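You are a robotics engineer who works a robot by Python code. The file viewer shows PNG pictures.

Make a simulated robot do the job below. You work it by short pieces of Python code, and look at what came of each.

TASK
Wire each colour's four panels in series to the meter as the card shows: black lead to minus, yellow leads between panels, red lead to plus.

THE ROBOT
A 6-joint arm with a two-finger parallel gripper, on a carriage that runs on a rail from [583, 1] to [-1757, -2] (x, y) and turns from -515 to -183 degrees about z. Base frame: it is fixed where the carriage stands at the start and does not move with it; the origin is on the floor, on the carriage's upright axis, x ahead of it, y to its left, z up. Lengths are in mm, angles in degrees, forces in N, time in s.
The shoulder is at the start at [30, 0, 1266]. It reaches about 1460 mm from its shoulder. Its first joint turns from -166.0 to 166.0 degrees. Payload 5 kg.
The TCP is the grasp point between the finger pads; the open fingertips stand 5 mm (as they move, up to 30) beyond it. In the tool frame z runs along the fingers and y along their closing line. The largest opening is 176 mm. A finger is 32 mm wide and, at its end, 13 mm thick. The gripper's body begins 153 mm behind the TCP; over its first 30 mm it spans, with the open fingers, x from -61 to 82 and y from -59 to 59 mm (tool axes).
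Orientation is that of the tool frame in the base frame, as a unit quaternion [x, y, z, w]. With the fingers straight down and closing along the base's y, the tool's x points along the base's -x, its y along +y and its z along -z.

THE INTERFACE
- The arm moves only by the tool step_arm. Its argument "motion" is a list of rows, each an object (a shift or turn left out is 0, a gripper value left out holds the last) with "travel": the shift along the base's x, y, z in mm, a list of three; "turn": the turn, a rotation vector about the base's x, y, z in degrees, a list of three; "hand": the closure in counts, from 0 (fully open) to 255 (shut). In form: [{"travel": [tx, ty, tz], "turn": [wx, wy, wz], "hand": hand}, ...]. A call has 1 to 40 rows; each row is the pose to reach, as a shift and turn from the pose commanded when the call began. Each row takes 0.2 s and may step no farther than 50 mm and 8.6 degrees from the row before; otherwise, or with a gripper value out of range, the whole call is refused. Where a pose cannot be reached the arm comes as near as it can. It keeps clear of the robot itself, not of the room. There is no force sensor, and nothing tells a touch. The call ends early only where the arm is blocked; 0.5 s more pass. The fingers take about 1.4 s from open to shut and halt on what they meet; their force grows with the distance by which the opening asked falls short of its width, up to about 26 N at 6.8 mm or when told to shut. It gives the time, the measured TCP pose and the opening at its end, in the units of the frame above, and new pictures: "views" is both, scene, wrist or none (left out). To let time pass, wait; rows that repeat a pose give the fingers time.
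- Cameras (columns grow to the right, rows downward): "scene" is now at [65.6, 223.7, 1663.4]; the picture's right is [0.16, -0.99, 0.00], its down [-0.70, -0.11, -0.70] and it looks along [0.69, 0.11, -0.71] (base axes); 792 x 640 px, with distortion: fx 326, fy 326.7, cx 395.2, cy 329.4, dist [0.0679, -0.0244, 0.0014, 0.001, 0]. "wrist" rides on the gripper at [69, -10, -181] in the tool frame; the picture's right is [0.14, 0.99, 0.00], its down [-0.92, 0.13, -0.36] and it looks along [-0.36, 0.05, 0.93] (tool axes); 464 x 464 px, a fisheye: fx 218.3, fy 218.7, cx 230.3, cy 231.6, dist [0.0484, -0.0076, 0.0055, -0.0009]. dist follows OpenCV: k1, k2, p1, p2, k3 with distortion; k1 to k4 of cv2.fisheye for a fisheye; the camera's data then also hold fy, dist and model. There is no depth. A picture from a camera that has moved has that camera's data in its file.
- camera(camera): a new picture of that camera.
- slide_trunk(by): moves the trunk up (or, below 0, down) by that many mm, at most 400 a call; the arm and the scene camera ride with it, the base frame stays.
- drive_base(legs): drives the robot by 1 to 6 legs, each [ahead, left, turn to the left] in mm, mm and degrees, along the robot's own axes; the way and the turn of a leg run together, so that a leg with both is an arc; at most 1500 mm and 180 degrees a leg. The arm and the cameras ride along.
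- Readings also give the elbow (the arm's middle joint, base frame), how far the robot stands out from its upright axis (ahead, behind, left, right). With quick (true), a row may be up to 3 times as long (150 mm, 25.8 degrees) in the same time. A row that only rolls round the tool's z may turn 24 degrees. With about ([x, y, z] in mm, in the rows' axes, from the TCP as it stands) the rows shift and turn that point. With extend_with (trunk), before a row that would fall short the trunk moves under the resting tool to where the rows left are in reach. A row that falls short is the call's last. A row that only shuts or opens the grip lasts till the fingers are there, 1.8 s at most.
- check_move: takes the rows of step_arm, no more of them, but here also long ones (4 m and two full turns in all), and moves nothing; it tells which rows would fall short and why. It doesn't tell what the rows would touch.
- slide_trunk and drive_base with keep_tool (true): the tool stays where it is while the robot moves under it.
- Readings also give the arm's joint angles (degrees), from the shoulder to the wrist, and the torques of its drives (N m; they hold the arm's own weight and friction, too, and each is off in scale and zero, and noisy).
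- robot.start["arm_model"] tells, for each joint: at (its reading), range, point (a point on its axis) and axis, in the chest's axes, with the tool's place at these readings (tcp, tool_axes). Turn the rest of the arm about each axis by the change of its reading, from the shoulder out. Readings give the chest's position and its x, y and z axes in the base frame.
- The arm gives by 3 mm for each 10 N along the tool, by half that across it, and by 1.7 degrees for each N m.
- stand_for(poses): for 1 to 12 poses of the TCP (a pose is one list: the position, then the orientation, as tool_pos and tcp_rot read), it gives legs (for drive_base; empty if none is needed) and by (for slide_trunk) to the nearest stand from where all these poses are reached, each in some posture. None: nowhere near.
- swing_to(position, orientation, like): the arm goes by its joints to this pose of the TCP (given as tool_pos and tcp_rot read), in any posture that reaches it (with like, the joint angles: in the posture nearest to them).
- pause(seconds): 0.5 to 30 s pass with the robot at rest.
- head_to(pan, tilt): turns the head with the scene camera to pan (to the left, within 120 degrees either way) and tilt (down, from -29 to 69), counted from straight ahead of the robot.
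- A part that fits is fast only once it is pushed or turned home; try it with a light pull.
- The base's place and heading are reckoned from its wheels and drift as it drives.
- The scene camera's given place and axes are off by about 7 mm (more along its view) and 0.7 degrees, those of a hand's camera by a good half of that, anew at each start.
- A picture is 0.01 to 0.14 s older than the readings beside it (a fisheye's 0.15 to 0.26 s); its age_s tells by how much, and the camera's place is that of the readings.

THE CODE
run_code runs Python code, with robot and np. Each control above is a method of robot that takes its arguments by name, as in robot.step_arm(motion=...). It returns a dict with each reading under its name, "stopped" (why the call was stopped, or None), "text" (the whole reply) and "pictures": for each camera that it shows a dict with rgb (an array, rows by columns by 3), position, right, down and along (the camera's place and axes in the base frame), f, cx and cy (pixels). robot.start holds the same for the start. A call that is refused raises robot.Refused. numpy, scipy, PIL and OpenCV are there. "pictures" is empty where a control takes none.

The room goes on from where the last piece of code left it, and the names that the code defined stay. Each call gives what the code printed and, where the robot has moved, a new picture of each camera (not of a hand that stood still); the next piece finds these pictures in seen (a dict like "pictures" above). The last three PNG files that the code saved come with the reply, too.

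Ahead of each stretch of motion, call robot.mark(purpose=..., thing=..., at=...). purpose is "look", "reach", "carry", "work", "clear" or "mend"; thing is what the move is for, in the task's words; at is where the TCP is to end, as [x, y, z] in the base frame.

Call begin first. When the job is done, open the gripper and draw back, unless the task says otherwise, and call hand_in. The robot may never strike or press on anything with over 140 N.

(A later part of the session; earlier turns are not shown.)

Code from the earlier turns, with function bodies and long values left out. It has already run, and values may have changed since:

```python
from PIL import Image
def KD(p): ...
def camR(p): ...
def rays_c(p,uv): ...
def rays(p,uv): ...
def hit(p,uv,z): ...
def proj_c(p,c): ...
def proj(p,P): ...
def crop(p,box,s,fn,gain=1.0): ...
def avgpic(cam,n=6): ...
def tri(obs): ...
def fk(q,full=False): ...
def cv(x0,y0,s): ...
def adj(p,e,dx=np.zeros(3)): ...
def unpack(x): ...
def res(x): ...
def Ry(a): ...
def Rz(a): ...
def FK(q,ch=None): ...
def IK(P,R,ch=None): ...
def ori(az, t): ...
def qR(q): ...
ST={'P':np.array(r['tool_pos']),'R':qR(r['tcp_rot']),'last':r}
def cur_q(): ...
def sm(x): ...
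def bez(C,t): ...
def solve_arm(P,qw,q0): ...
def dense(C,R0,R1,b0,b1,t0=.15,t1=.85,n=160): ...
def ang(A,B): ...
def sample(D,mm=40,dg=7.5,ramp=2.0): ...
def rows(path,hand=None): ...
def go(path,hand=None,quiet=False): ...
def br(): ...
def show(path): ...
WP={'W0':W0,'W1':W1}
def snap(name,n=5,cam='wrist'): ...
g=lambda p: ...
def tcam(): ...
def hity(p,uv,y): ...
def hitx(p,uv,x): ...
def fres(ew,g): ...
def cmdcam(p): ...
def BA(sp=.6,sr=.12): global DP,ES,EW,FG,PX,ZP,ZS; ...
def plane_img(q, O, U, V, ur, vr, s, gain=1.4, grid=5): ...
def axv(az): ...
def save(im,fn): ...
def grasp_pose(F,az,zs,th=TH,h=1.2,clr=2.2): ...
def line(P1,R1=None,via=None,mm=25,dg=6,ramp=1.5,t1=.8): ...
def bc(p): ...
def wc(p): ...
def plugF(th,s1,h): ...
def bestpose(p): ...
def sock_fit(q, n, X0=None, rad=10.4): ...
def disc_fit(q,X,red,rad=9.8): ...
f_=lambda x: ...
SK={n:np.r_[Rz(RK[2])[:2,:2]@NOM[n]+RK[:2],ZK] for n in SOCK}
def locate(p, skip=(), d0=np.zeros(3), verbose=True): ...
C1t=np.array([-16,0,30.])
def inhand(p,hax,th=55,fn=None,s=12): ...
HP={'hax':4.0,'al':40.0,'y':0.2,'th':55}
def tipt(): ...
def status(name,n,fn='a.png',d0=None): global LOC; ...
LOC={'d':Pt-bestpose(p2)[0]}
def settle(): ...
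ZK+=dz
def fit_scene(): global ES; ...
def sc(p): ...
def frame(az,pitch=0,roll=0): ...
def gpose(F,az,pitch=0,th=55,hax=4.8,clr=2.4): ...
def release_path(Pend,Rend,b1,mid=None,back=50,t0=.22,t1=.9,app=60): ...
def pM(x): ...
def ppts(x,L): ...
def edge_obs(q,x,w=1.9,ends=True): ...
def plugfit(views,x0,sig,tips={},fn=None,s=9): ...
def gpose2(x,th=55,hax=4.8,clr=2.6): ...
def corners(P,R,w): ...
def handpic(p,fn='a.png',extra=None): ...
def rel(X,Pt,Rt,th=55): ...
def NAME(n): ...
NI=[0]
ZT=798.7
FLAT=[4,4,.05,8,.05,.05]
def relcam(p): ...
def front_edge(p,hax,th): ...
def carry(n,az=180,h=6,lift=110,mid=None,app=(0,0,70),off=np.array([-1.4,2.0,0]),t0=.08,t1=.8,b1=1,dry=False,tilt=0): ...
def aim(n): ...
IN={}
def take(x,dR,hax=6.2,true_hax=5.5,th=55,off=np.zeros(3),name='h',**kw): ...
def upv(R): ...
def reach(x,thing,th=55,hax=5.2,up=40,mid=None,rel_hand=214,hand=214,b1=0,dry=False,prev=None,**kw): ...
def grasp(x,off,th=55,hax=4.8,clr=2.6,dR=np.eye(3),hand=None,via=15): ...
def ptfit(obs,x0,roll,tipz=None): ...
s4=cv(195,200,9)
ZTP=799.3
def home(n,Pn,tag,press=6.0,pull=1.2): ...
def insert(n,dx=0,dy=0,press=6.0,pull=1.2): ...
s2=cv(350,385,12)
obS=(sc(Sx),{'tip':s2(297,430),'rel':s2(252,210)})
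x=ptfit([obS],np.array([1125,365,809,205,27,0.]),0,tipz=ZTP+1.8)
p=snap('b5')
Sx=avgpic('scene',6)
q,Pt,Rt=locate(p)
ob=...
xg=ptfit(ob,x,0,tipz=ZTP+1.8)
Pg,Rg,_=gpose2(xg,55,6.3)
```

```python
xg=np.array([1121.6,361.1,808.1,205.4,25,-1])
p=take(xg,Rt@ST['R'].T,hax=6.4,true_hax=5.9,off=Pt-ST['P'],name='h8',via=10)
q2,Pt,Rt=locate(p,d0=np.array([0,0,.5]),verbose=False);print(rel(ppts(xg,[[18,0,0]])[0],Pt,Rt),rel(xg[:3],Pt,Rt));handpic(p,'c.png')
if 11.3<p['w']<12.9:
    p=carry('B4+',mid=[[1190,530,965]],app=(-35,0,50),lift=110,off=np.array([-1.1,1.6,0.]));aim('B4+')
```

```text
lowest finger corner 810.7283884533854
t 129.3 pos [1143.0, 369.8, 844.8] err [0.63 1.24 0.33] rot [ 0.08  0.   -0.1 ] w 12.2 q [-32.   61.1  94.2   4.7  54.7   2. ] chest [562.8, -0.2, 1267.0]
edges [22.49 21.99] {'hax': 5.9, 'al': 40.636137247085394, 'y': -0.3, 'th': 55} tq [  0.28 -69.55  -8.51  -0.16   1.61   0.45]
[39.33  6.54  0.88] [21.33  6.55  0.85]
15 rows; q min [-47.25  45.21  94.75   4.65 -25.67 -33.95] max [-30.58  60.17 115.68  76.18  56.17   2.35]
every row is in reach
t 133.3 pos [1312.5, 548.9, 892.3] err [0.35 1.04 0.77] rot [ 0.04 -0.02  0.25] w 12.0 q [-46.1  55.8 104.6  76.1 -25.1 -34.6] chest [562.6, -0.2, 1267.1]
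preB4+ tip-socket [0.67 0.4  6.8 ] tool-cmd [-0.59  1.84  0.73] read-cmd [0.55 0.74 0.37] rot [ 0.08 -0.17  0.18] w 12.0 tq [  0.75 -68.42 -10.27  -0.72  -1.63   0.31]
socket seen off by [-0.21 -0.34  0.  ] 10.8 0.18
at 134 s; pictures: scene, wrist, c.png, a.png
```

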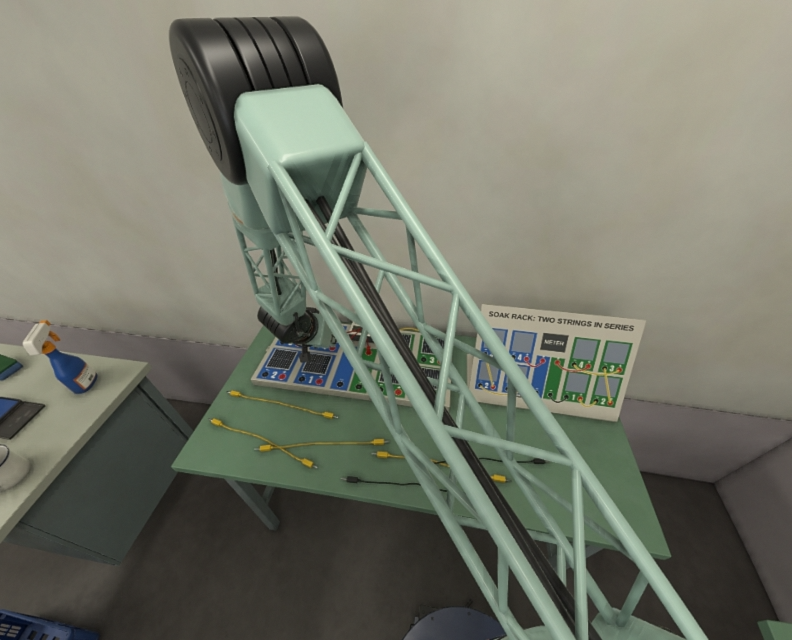

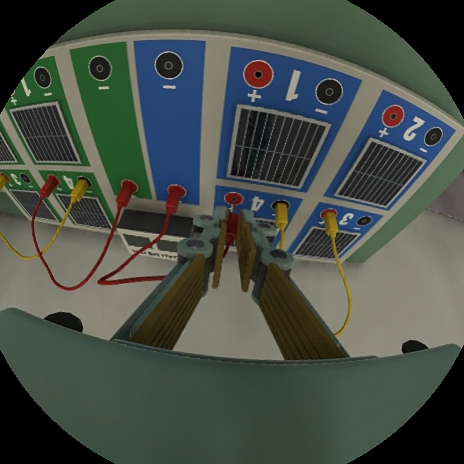

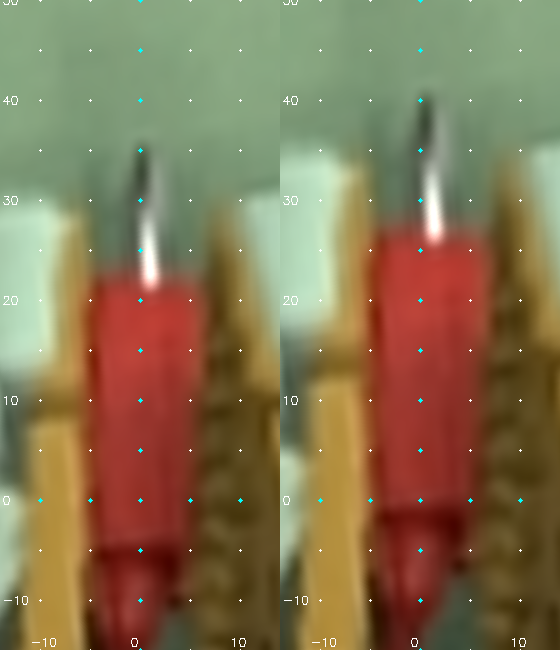

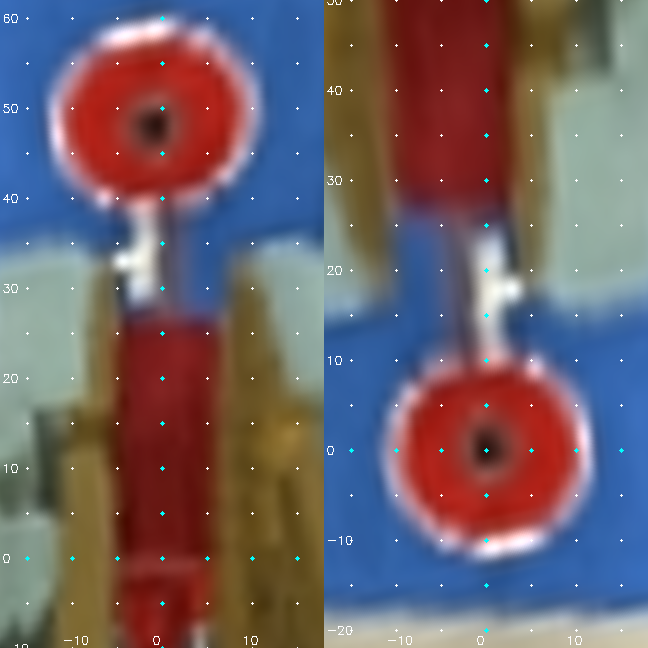

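```python
HP.update(y=0.9,al=40.5)
ok=insert('B4+',*aim('B4+'))
Sx=avgpic('scene',6);crop(Sx,(215,375,355,435),6,'b.png',1.3)
```

```text
socket seen off by [-0.21 -0.34  0.  ] 10.8 0.18
B4+_7_a tip-socket [ 0.23 -0.4  -4.73] tool-cmd [-0.16  1.9   0.5 ] read-cmd [0.43 0.38 0.7 ] rot [-0.01 -0.18  0.12] w 12.0 tq [  0.65 -69.01  -9.93  -0.69  -1.48   0.55]
B4+_7_b tip-socket [  0.52   0.34 -17.57] tool-cmd [-0.68  2.58  6.39] read-cmd [2.03 1.68 5.9 ] rot [ 0.03 -1.01  0.15] w 12.0 tq [ -0.31 -55.32  -4.17   0.     1.16   0.59]
B4+_7_c tip-socket [  0.12   0.55 -17.36] tool-cmd [-0.96  2.08 -0.6 ] read-cmd [ 1.93  1.28 -0.93] rot [ 0.58 -0.9   0.58] w 12.0 tq [  0.71 -71.51 -13.04   3.64  -1.84  -2.22]
HOLDS 17.57 17.36
at 138 s; pictures: scene, wrist, a.png, b.png
```

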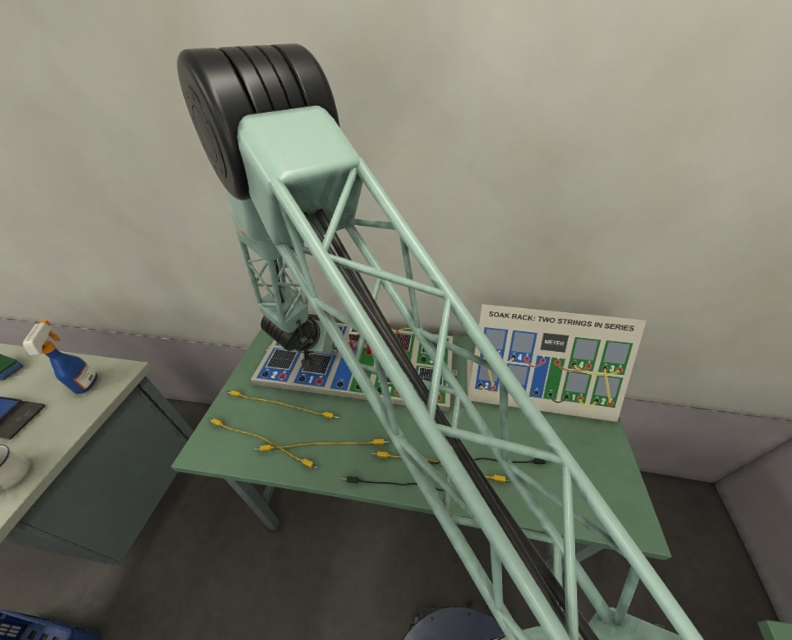

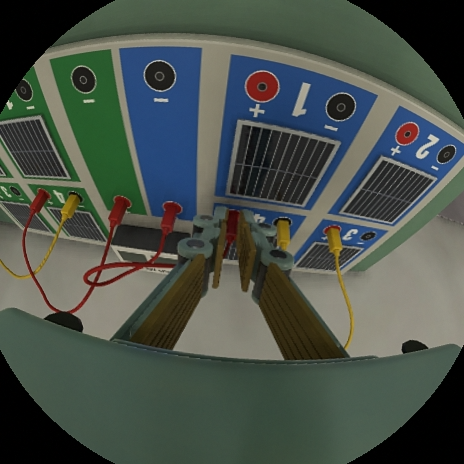

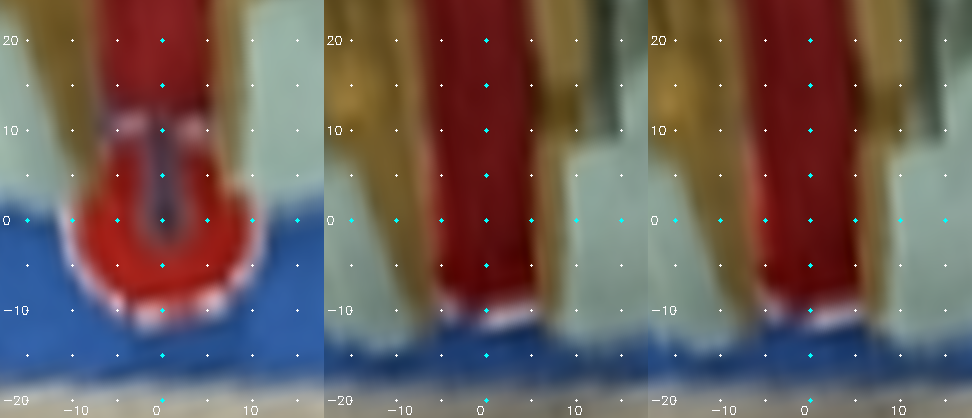

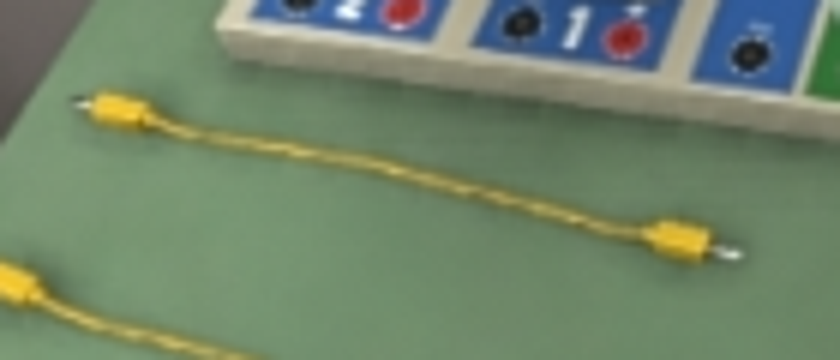

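```python
p=status('chk','B4+')
x=plugfit([sc(Sx)],[1101,480,ZT+6,-97,0,0],FLAT)
for az in(180,165,150):print(az,[IK(SK[n]+[-22,0,37],ori(az,-35))[1] for n in('B3-','B2+')])
if ZK-LOC['tip'][2]>17.25:
    reach(x,"yellow lead, first plug",prev="red plug in blue panel 4 plus",mid=[[1150,530,950]],up=42,app=45)
    p=snap('c4');q,dR=relcam(p);xr=plugfit([q],x,FLAT,fn='a.png');q2,Pt,Rt=locate(p)
```

```text
chk tip-socket [  0.12   0.55 -17.36] tool-cmd [-0.96  2.07 -0.6 ] read-cmd [ 1.93  1.28 -0.93] rot [ 0.58 -0.9   0.57] w 12.0 tq [  0.71 -71.51 -13.04   3.64  -1.84  -2.22]
plug [1100.01  480.35  804.7   -97.83   -0.      0.  ] sd [1.   0.65 0.05 3.73 0.05 0.05] shifts [] rms 0.91
180 [array([-54.  ,  64.03,  83.07, 109.17, -29.39, -63.42]), array([-59.93,  58.31, 102.54,  89.6 , -29.73, -34.89])]
165 [array([-55.45,  66.75,  75.02, 123.35, -40.29, -64.33]), array([-61.27,  60.16,  95.68, 110.68, -36.54, -41.88])]
150 [array([-56.06,  70.35,  64.93, 133.75, -52.38, -62.39]), array([-61.63,  62.52,  87.81, 126.15, -45.24, -44.18])]
22 rows; q min [-55.2   48.03  68.87 -21.91 -26.   -30.56] max [-36.45  73.46 112.16  73.8   89.86 -16.15] Pg [1104.96  516.36  829.81]
every row is in reach
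t 143.9 pos [1105.0, 516.3, 872.0] err [ 0.04 -0.06  0.19] rot [-0.01  0.17  0.06] w 28.1 q [-55.1  73.6  68.5 -21.9  89.8 -16.4] chest [561.5, 0.5, 1266.3]
plug [1097.6   476.47  804.7   -97.05   -0.     -0.01] sd [0.19 0.23 0.05 0.6  0.05 0.05] shifts [] rms 0.79
used {'B4+': ([-0.1, 0.0], np.float64(10.7)), 'BM+': ([-0.1, -0.0], np.float64(10.9)), 'GM+': ([-0.0, 0.1], np.float64(10.8)), 'B1+': ([-0.0, -0.1], np.float64(10.9)), 'BM-': ([0.0, 0.0], np.float64(11.0)), 'GM-': ([0.1, -0.1], np.float64(11.0)), 'G1-': ([0.0, 0.2], np.float64(11.1)), 'G1+': ([-0.0, -0.0], np.float64(10.9))} 
 tool-read [-0.83  1.68  1.19] tool-cmd [0.85 1.56 0.99] rot-cmd [ 0.16  0.09 -0.02]
at 144 s; pictures: scene, wrist, a.png
```

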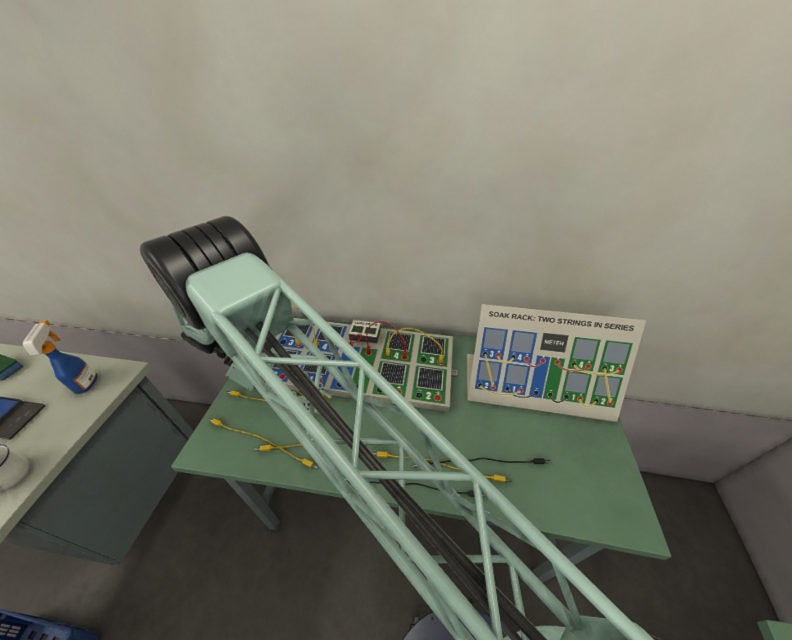

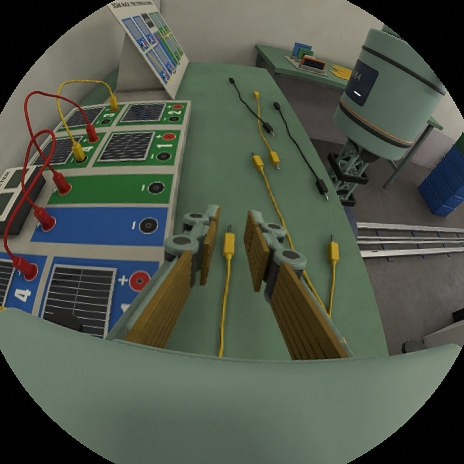

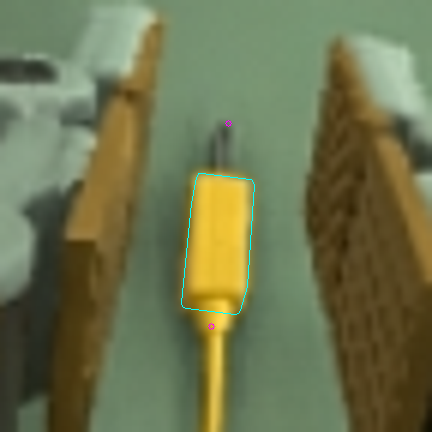

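```python
crop(p,(210,215,250,275),14,'b.png',1.3)
xr2=plugfit([q],xr+[1,0,0,3,0,0],[4,4,.3,8,2,15],fn='a.png')
```

```text
plug [1097.79  476.45  804.69  -96.49   -0.01   -3.94] sd [0.16 0.37 0.3  0.58 1.97 0.92] shifts [] rms 0.41
at 144 s; pictures: b.png, a.png
```

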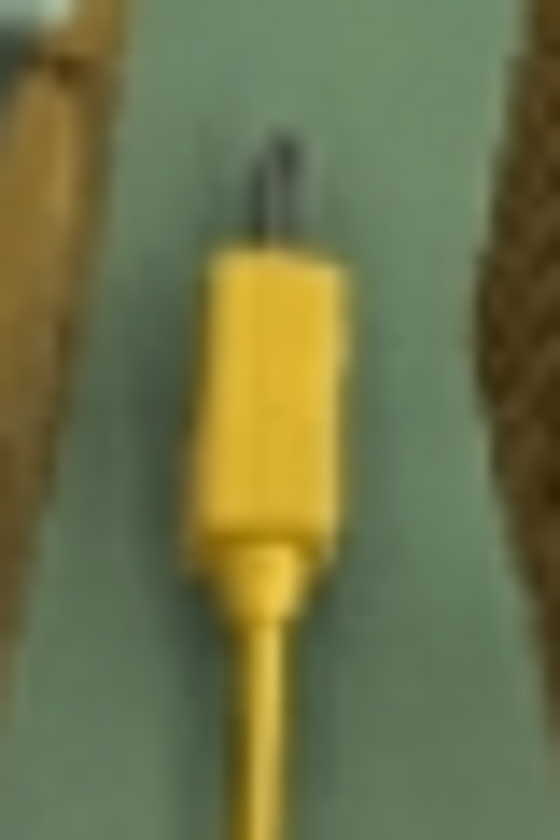

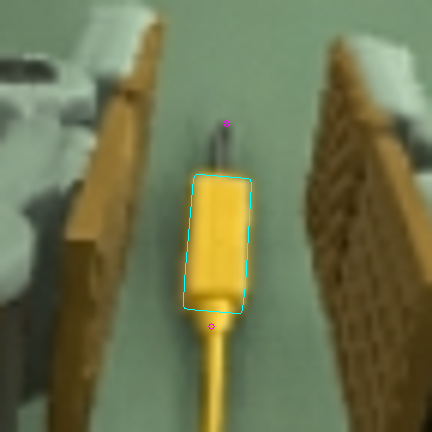

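```python
xr=np.array([1097.9,476.4,ZT+6,-96,0,0])
p=take(xr,dR,hax=6.4,true_hax=5.6,name='h9')
if 11.3<p['w']<12.9:
    q2,Pt,Rt=locate(p,verbose=False);print('C1',Pt+Rt@C1t);handpic(p,'c.png')
    p=carry('B3-',az=168,mid=[[1210,620,970]],app=(-40,5,50),lift=110,off=np.array([-1.3,1.6,0.]));Sx=avgpic('scene',4);crop(Sx,(200,340,310,440),6,'b.png',1.3);aim('B3-')
```

```text
lowest finger corner 798.3000000000001
t 146.2 pos [1101.3, 512.7, 829.1] err [-0.4   0.15  0.49] rot [-0.21  0.2   0.3 ] w 11.9 q [-55.7  76.3  68.3 -23.3  87.3 -16.2] chest [561.6, 0.7, 1266.2]
edges [20.81 20.6 ] {'hax': 5.6, 'al': 39.103353786468304, 'y': -0.3, 'th': 55} tq [  0.39 -76.91 -10.78  -0.65   2.22   0.45]
C1 [1100.33  498.63  799.3 ]
25 rows; q min [-56.4   48.93  69.1  -23.03 -38.95 -66.28] max [-37.64  75.36 106.82 122.48  88.08 -15.95]
every row is in reach
t 152.3 pos [1311.9, 730.2, 890.2] err [-0.39  1.21  0.2 ] rot [-0.09 -0.    0.05] w 11.9 q [-55.4  64.7  76.6 122.6 -38.9 -66.6] chest [561.6, 0.8, 1266.3]
preB3- tip-socket [0.5  0.83 6.6 ] tool-cmd [-0.96  2.34  0.53] read-cmd [0.91 0.51 0.4 ] rot [ 0.03 -0.16  0.13] w 11.9 tq [  0.98 -77.9  -15.43  -1.22  -0.79   0.4 ]
socket seen off by [-0.28 -0.16  0.  ] 10.9 0.22
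at 153 s; pictures: scene, wrist, c.png, a.png, b.png
```

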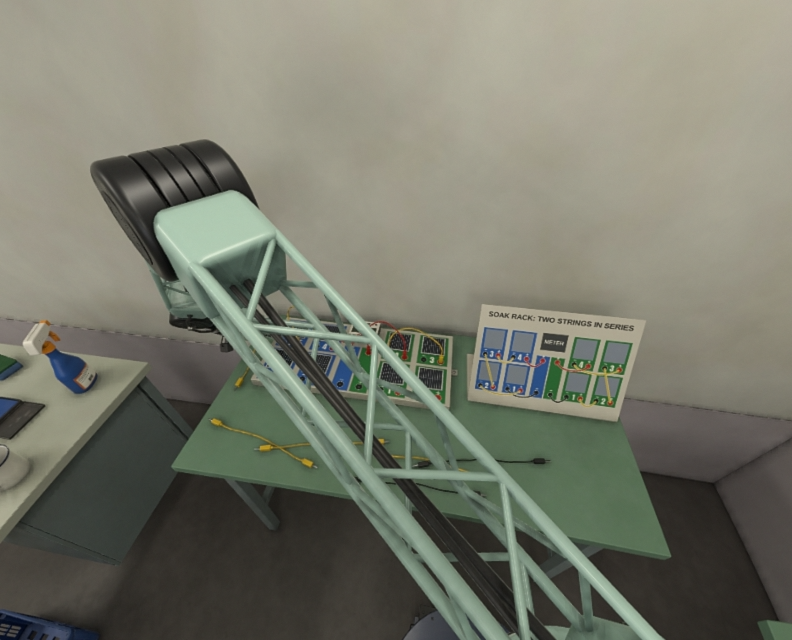

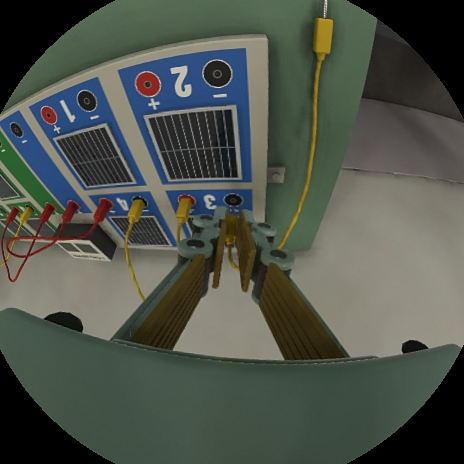

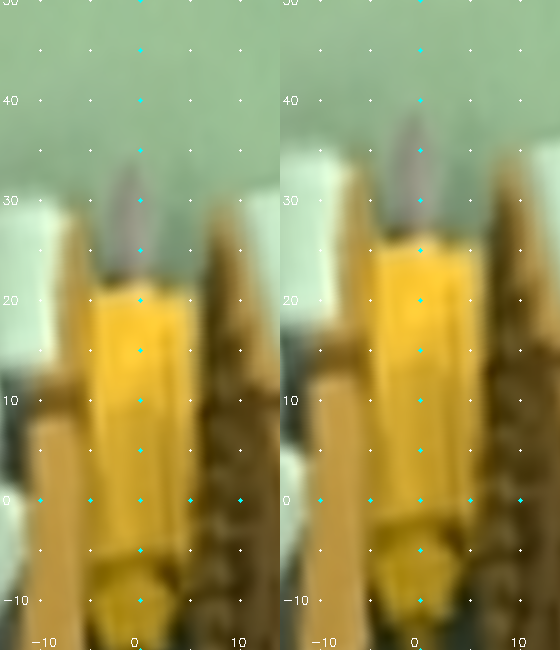

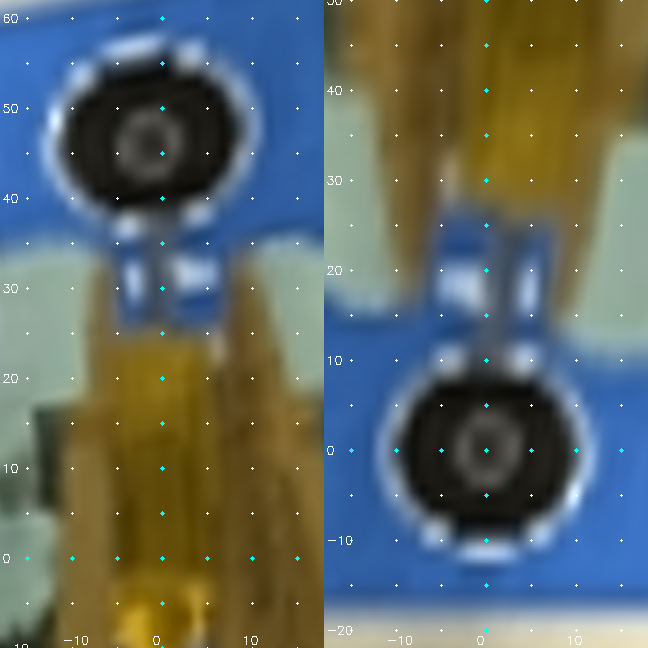

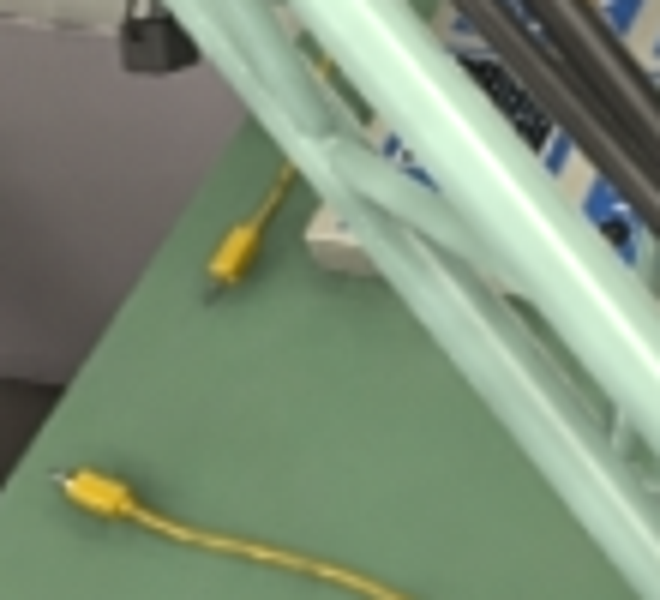

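```python
HP.update(y=-0.3,al=39.0)
ok=insert('B3-',*aim('B3-'))
Sx=avgpic('scene',6);crop(Sx,(215,355,265,405),12,'b.png',1.3);pG=IN['last'];qG=LOC['q'];crop(pG,(300,0,360,90),8,'c.png',1.4)
```

```text
socket seen off by [-0.28 -0.16  0.  ] 10.9 0.22
B3-_8_a tip-socket [-0.65 -0.28 -3.41] tool-cmd [-1.38  2.2   1.61] read-cmd [0.19 1.59 0.9 ] rot [ 0.05 -0.21  0.14] w 11.9 tq [  0.15 -77.84 -15.03  -1.32  -0.88   0.47]
B3-_8_b tip-socket [ -0.07  -0.08 -17.73] tool-cmd [-1.31  2.51  6.14] read-cmd [0.89 1.69 5.3 ] rot [-0.06 -0.75  0.11] w 11.9 tq [ -0.18 -66.41 -10.15   0.35   0.63   0.46]
B3-_8_c tip-socket [ -0.26  -0.05 -17.36] tool-cmd [-1.05  2.2  -0.32] read-cmd [ 0.79  1.29 -0.47] rot [ 0.2  -0.26  0.33] w 11.9 tq [  4.02 -79.9  -17.73   0.36  -1.77  -0.96]
CAME UP 17.73 17.36
at 157 s; pictures: scene, wrist, a.png, b.png, c.png
```

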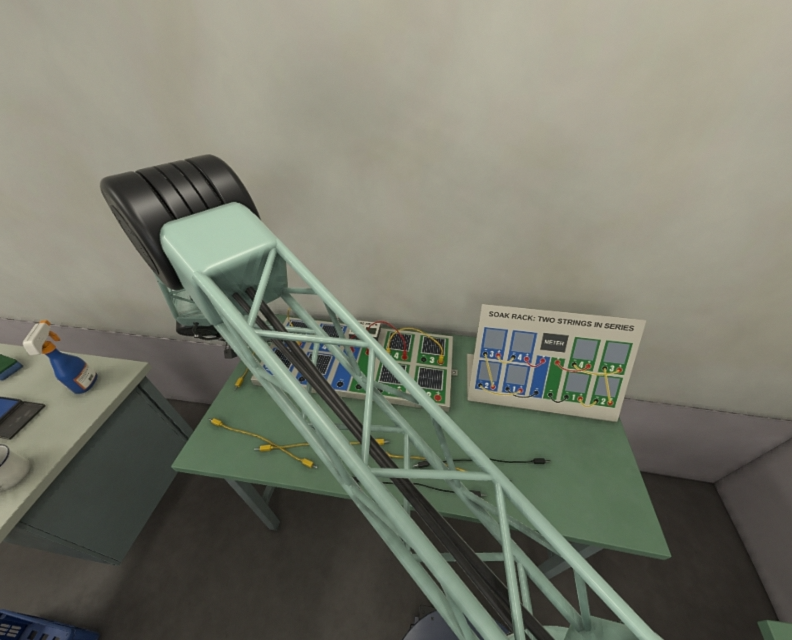

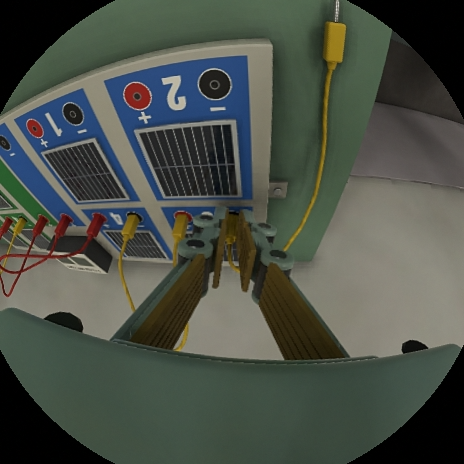

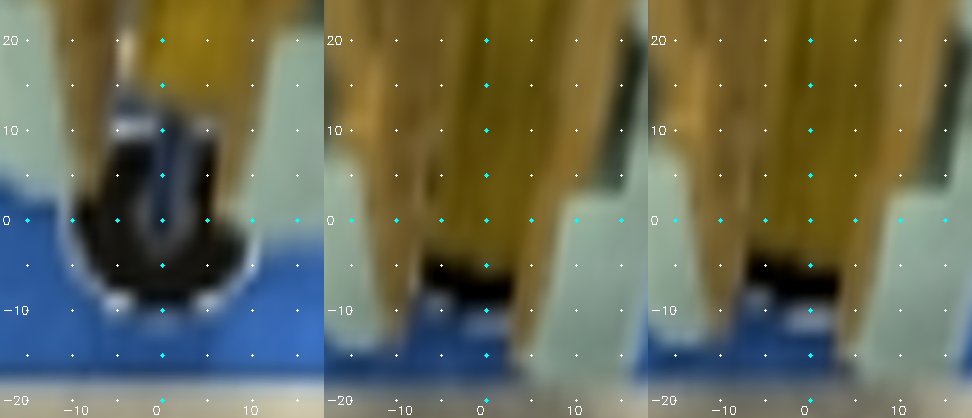

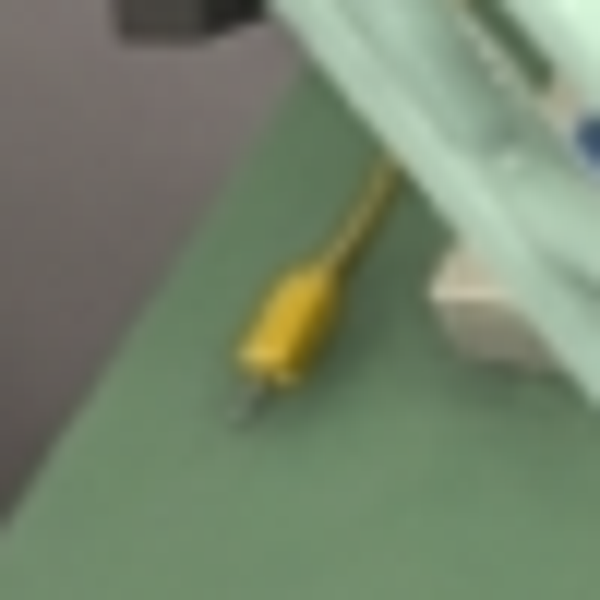

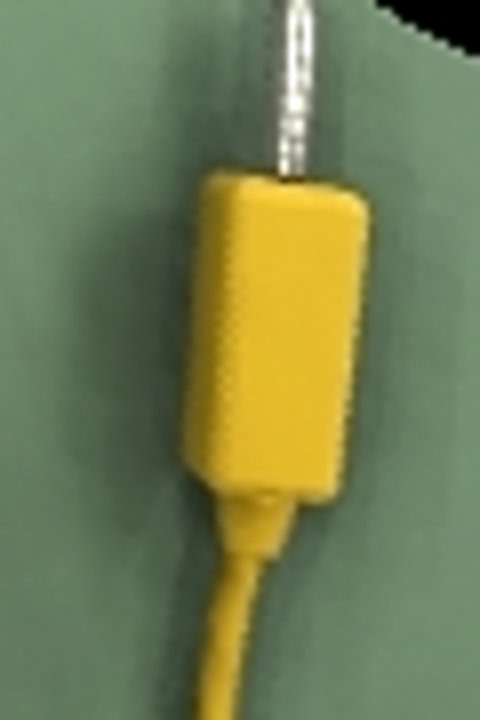

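```python
def reseat(n):
    robot.mark(purpose="work",thing=NAME(n).replace(' lead to',' plug into'),at=[float(v) for v in ST['P']-[0,0,1.5]])
    go([(ST['P']-[0,0,3],ST['R']),(ST['P']-[0,0,5.5],ST['R'])],quiet=True);settle();status('rs'+n,n)
s2=cv(215,355,12);s3=cv(300,0,8)
ob=[(qG,{'rel':s3(250,555),'ft':s3(302,185),'rt':s3(275,495)}),(sc(Sx),{'tip':s2(235,425),'rel':s2(335,258)})]
x=ptfit(ob,np.array([1150,800,805,178,0,0.]),0)
x1=plugfit([qG,sc(Sx)],x,[3,3,2,6,6,8],fn='b.png');print(ppts(x1,[[18,0,0],[-32,0,0]]))
reseat('B3-')
```

```text
ptfit [1155.69  802.87  812.26  178.54   11.06    0.  ] sd [0.39 0.57 1.6  1.05 2.6 ] res [-0.67 -1.13 -0.14  1.07  0.39 -0.29  0.6  -0.94 -2.5  -1.3 ]
plug [1154.93  803.61  811.45  181.43    0.22  -10.42] sd [0.16 0.3  0.86 0.55 1.57 0.72] shifts [0.18 0.2  0.4 ] rms 0.59
[[1136.94  803.16  811.39]
 [1186.92  804.4   811.58]]
rsB3- tip-socket [ -0.05  -0.05 -17.3 ] tool-cmd [-1.11  2.44  5.09] read-cmd [0.59 1.59 4.73] rot [ 0.   -0.55  0.22] w 11.9 tq [  1.94 -69.91 -11.93   1.04  -0.24  -0.17]
at 158 s; pictures: scene, wrist, b.png, a.png
```

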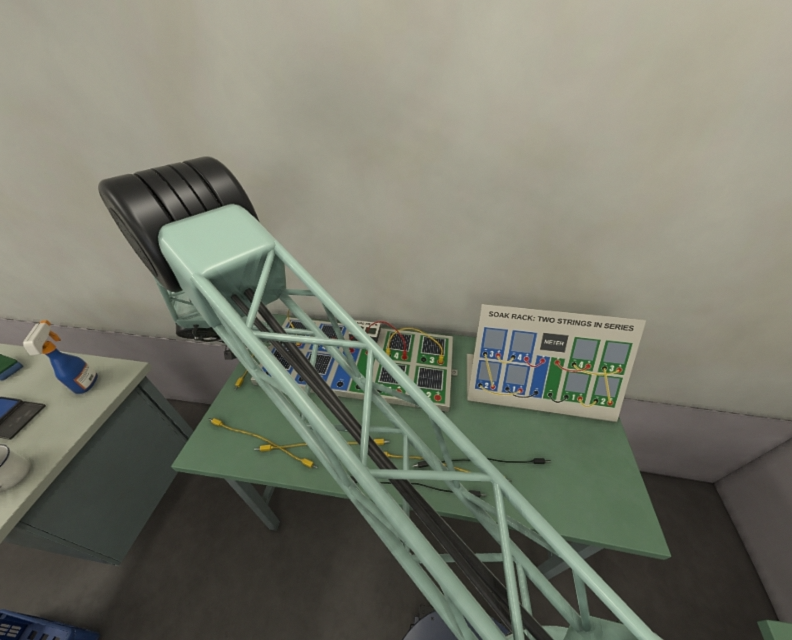

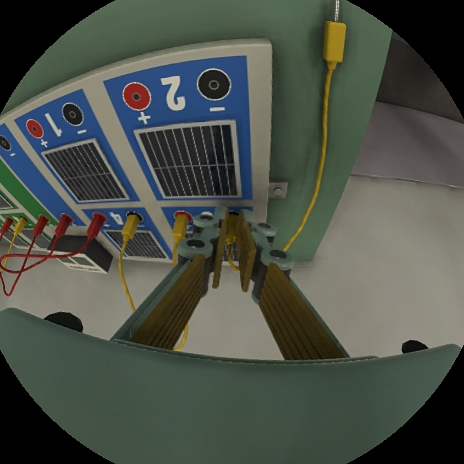

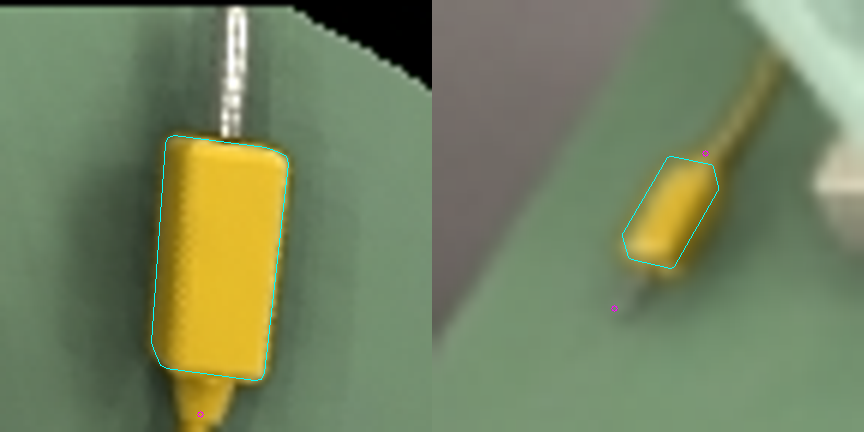

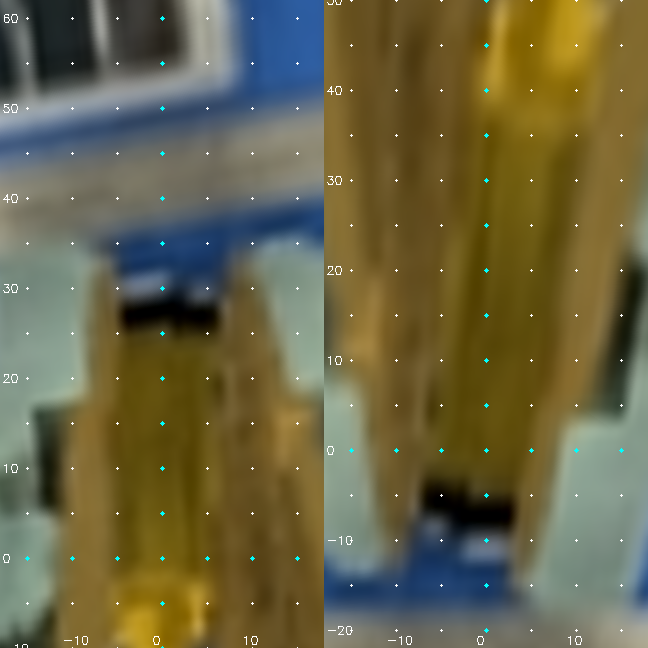

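```python
go([(ST['P']-[0,0,2.2],ST['R'])],quiet=True);settle();p=status('rs2','B3-')
```

```text
rs2 tip-socket [  0.11  -0.09 -17.73] tool-cmd [-1.13  2.39  6.79] read-cmd [0.79 1.69 6.93] rot [ 0.03 -0.74  0.19] w 11.9 tq [  1.32 -65.47  -7.85   0.    -0.16   0.88]
at 159 s; pictures: scene, wrist, a.png
```

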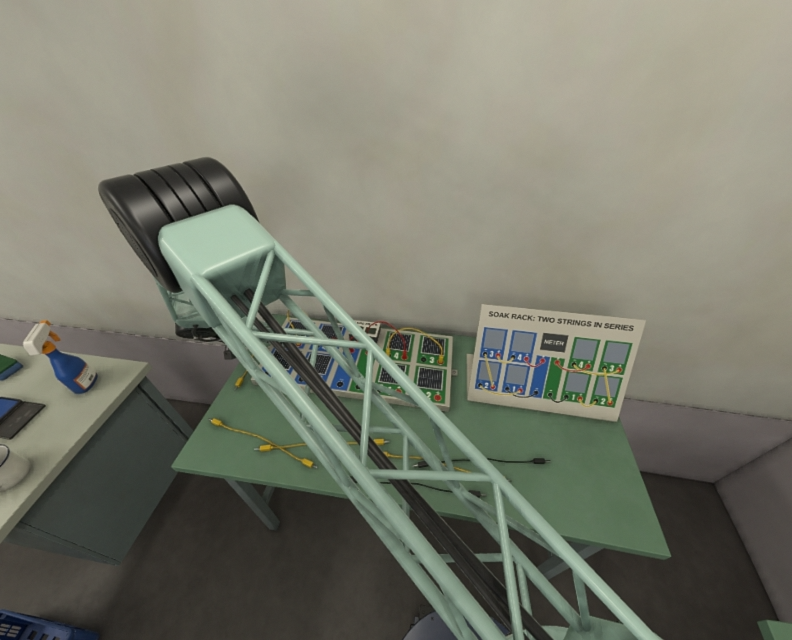

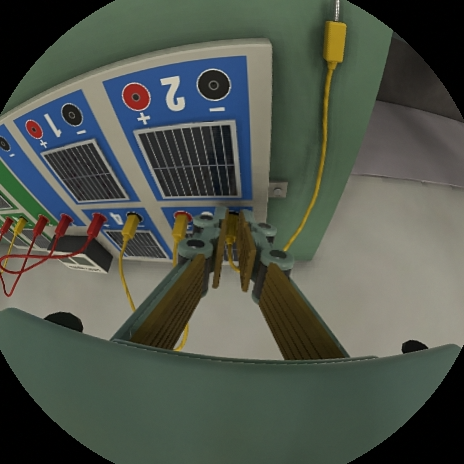

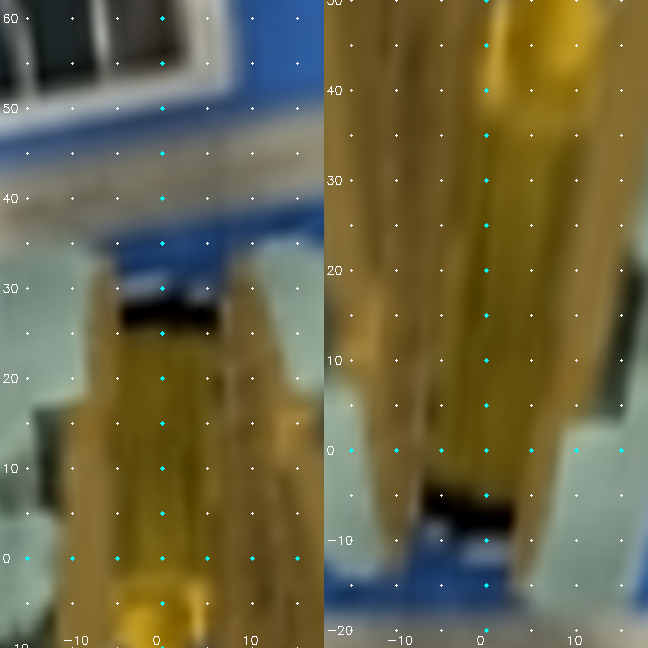

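```python
def reach(x,thing,th=55,hax=5.2,up=40,mid=None,rel_hand=214,hand=214,b1=0,dry=False,prev=None,ease=0,**kw):
    Pg,Rg,s1=gpose2(np.array(x,float),th,hax);Pp=Pg+upv(Rg)*up;Pr=ST['P']+[0,0,ease];Pold=ST['P'];ST['P']=Pr
    try:path=release_path(Pp,Rg,b1,mid=mid,**kw)
    finally:ST['P']=Pold
    Q=np.array([e[2] for e in path])
    print(len(path),'rows; q min',Q.min(0),'max',Q.max(0),'Pg',Pg);ck=robot.check_move(motion=rows(path))['text'];print(ck)
    if dry or 'every row' not in ck:
        for e in path:print('tips',e[0]+e[1]@[0,0,30],'z',e[1][:,2],'low body',min([e[0]+e[1]@[xx,yy,-153] for xx in(-61,82) for yy in(-59,59)],key=lambda v:v[2]))
        return None
    robot.mark(purpose="clear",thing=prev or "plug in its socket",at=[float(v) for v in Pr])
    if ease:go([(Pr,ST['R'])]*2,hand=[None,rel_hand],quiet=True)
    else:go([(Pr,ST['R'])],hand=rel_hand,quiet=True)
    robot.mark(purpose="reach",thing=thing,at=[float(v) for v in Pg])
    go(path,hand=[rel_hand]*3+[hand]*(len(path)-3));settle();return path
x=np.array([1155,803.3,806,180,2,0.])
reach(x,"yellow lead, second plug",th=48,prev="yellow plug in blue panel 3 minus",mid=[[1170,780,960]],up=42,app=50,ease=5,hand=218,dry=True)
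```

```text
Traceback (most recent call last):
  File "code79", line 17, in <module>
    reach(x,"yellow lead, second plug",th=48,prev="yellow plug in blue panel 3 minus",mid=[[1170,780,960]],up=42,app=50,ease=5,hand=218,dry=True)
    ~~~~~^^^^^^^^^^^^^^^^^^^^^^^^^^^^^^^^^^^^^^^^^^^^^^^^^^^^^^^^^^^^^^^^^^^^^^^^^^^^^^^^^^^^^^^^^^^^^^^^^^^^^^^^^^^^^^^^^^^^^^^^^^^^^^^^^^^^^^^^
  File "code79", line 4, in reach
    try:path=release_path(Pp,Rg,b1,mid=mid,**kw)
             ~~~~~~~~~~~~^^^^^^^^^^^^^^^^^^^^^^^
  File "code31", line 12, in release_path
    return sample(dense(C,ST['R'],Rend,br(),b1,t0,t1))
                  ~~~~~^^^^^^^^^^^^^^^^^^^^^^^^^^^^^^
  File "code8", line 20, in dense
    qa=IK(f(t0),R0)[b0];qb=IK(f(t1),R1)[b1];out=[];q=qa.copy()
                           ~~~~~~~~~~~~^^^^
IndexError: list index out of range
at 159 s; pictures: none, as the robot has not moved
```

```python
for th in(34,32,30,28,25):
    Pg,Rg,s1=gpose2(np.array([1155,803.3,805,180,0,0.]),th,6);print(th,round(s1,1),IK(Pg,Rg)[:1],IK(SK['B2+']+[-30,0,33],ori(180,th-90))[1])
reach(x,"yellow lead, second plug",th=30,prev="yellow plug in blue panel 3 minus",mid=[[1170,780,960]],up=42,app=50,ease=5,hand=218,dry=True)
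```

```text
34 29.1 [] [-66.25  64.55 105.58  72.83 -52.53 -11.4 ]
32 29.7 [array([-46.3 ,  91.55,  14.65,  22.65,  96.64,  44.26])] [-66.7   65.32 105.52  72.33 -54.78 -10.3 ]
30 30.3 [array([-46.69,  87.25,  24.27,  21.3 ,  90.11,  42.53])] [-67.14  66.12 105.41  71.91 -57.02  -9.3 ]
28 30.9 [array([-47.1 ,  84.7 ,  29.78,  20.14,  85.72,  41.88])] [-67.55  66.95 105.24  71.58 -59.26  -8.39]
25 31.6 [array([-47.75,  81.77,  36.03,  18.48,  80.16,  41.57])] [-68.12  68.24 104.9   71.2  -62.61  -7.17]
19 rows; q min [-57.21  54.38  32.55  20.13 -38.96 -64.4 ] max [-41.16  81.23  95.96 121.9   86.51  42.18] Pg [1185.43  803.3   835.86]
every row is in reach
tips [1322.65  725.66  847.72] z [ 0.56 -0.12 -0.82] low body [1142.01  703.73  950.59]
tips [1307.85  729.34  866.84] z [ 0.56 -0.12 -0.82] low body [1127.21  707.42  969.71]
tips [1287.02  738.3   886.29] z [ 0.56 -0.05 -0.83] low body [1107.72  704.26  988.21]
tips [1274.52  746.76  893.96] z [ 0.54  0.07 -0.84] low body [1100.69  691.76  996.2 ]
tips [1263.37  754.5   898.95] z [ 0.48  0.18 -0.86] low body [1097.81  681.35 1003.52]
tips [1252.84  761.66  902.55] z [ 0.41  0.28 -0.87] low body [1097.67  672.74 1010.76]
tips [1242.66  768.33  905.28] z [ 0.33  0.37 -0.87] low body [1099.81  665.53 1018.05]
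tips [1232.68  774.57  907.39] z [ 0.23  0.44 -0.87] low body [1104.15  659.45 1025.38]
tips [1222.78  780.4   908.94] z [ 0.13  0.5  -0.86] low body [1110.88  654.48 1032.71]
tips [1212.91  785.78  909.91] z [ 0.01  0.54 -0.84] low body [1261.15  629.57 1028.07]
tips [1203.12  790.61  910.14] z [-0.11  0.55 -0.83] low body [1271.81  635.   1018.57]
tips [1193.65  794.69  909.29] z [-0.24  0.53 -0.81] low body [1283.07  644.87 1010.52]
tips [1185.07  797.75  906.96] z [-0.35  0.47 -0.81] low body [1294.14  659.39 1005.2 ]
tips [1178.18  799.67  902.85] z [-0.44  0.38 -0.82] low body [1303.51  677.73 1003.42]
tips [1173.49  800.61  896.86] z [-0.48  0.27 -0.83] low body [1309.79  698.1  1004.59]
tips [1171.04  800.94  888.76] z [-0.5   0.14 -0.86] low body [1312.34  718.78 1006.97]
tips [1170.68  801.03  877.7 ] z [-0.48  0.03 -0.88] low body [1311.33  737.86 1007.77]
tips [1171.21  803.01  860.  ] z [-0.47  0.   -0.88] low body [1310.98  744.01  992.94]
tips [1171.35  803.3   851.37] z [-0.47  0.   -0.88] low body [1311.12  744.3   984.31]
at 159 s; pictures: scene, wrist
```

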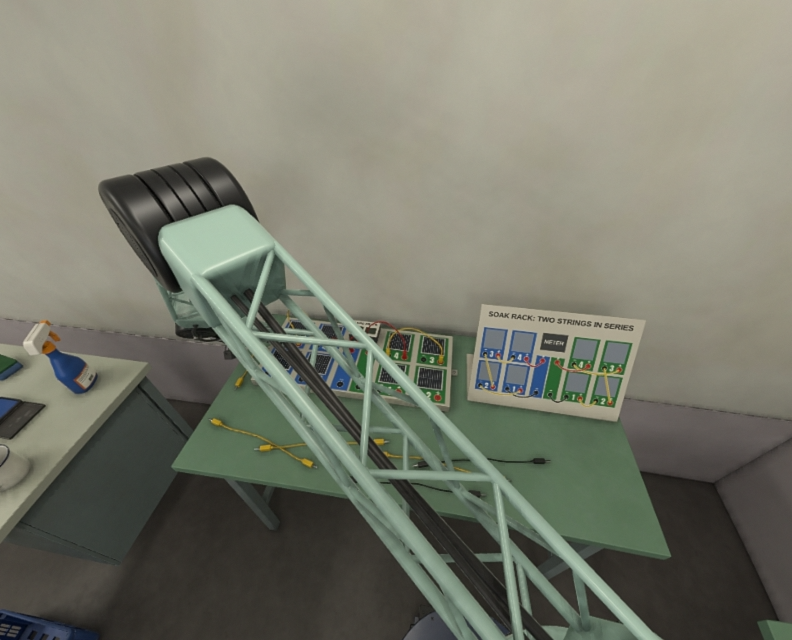

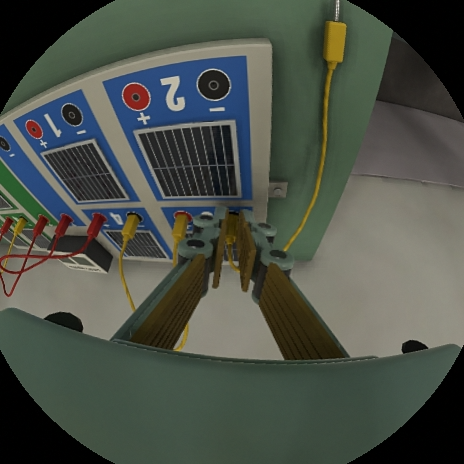

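```python
reach(x,"yellow lead, second plug",th=28,prev="yellow plug in blue panel 3 minus",mid=[[1170,740,1010]],up=40,app=70,ease=5,hand=218)
p=snap('b6');Sx=avgpic('scene',6);q,Pt,Rt=locate(p)
crop(p,(195,190,265,270),9,'b.png',1.4);crop(Sx,(215,355,265,405),12,'c.png',1.3)
x1=plugfit([q],[1155,803.3,805.3,180,0,0],FLAT,fn='a.png')
```

```text
19 rows; q min [-57.14  52.56  36.29  18.94 -38.9  -64.4 ] max [-41.23  79.54  97.48 121.83  83.04  41.99] Pg [1184.79  803.3   835.86]
every row is in reach
t 164.0 pos [1184.5, 802.2, 876.9] err [-0.29 -1.1   1.04] rot [-0.09  0.02  0.14] w 25.6 q [-47.5  79.6  36.   19.   83.1  41.9] chest [562.1, 1.6, 1266.0]
used {'B2-': ([0.0, -0.0], np.float64(10.9)), 'B2+': ([-0.0, 0.0], np.float64(10.9)), 'B1-': ([0.0, -0.0], np.float64(10.9)), 'B1+': ([-0.0, -0.0], np.float64(11.0)), 'BM-': ([-0.1, 0.0], np.float64(11.1))} 
 tool-read [0.03 1.53 0.61] tool-cmd [-0.33  0.79  1.37] rot-cmd [ 0.05 -0.12  0.03]
plug [1155.12  805.04  805.3   181.68   -0.     -0.01] sd [0.25 0.2  0.05 0.74 0.05 0.05] shifts [] rms 0.64
at 165 s; pictures: scene, wrist, b.png, c.png, a.png
```

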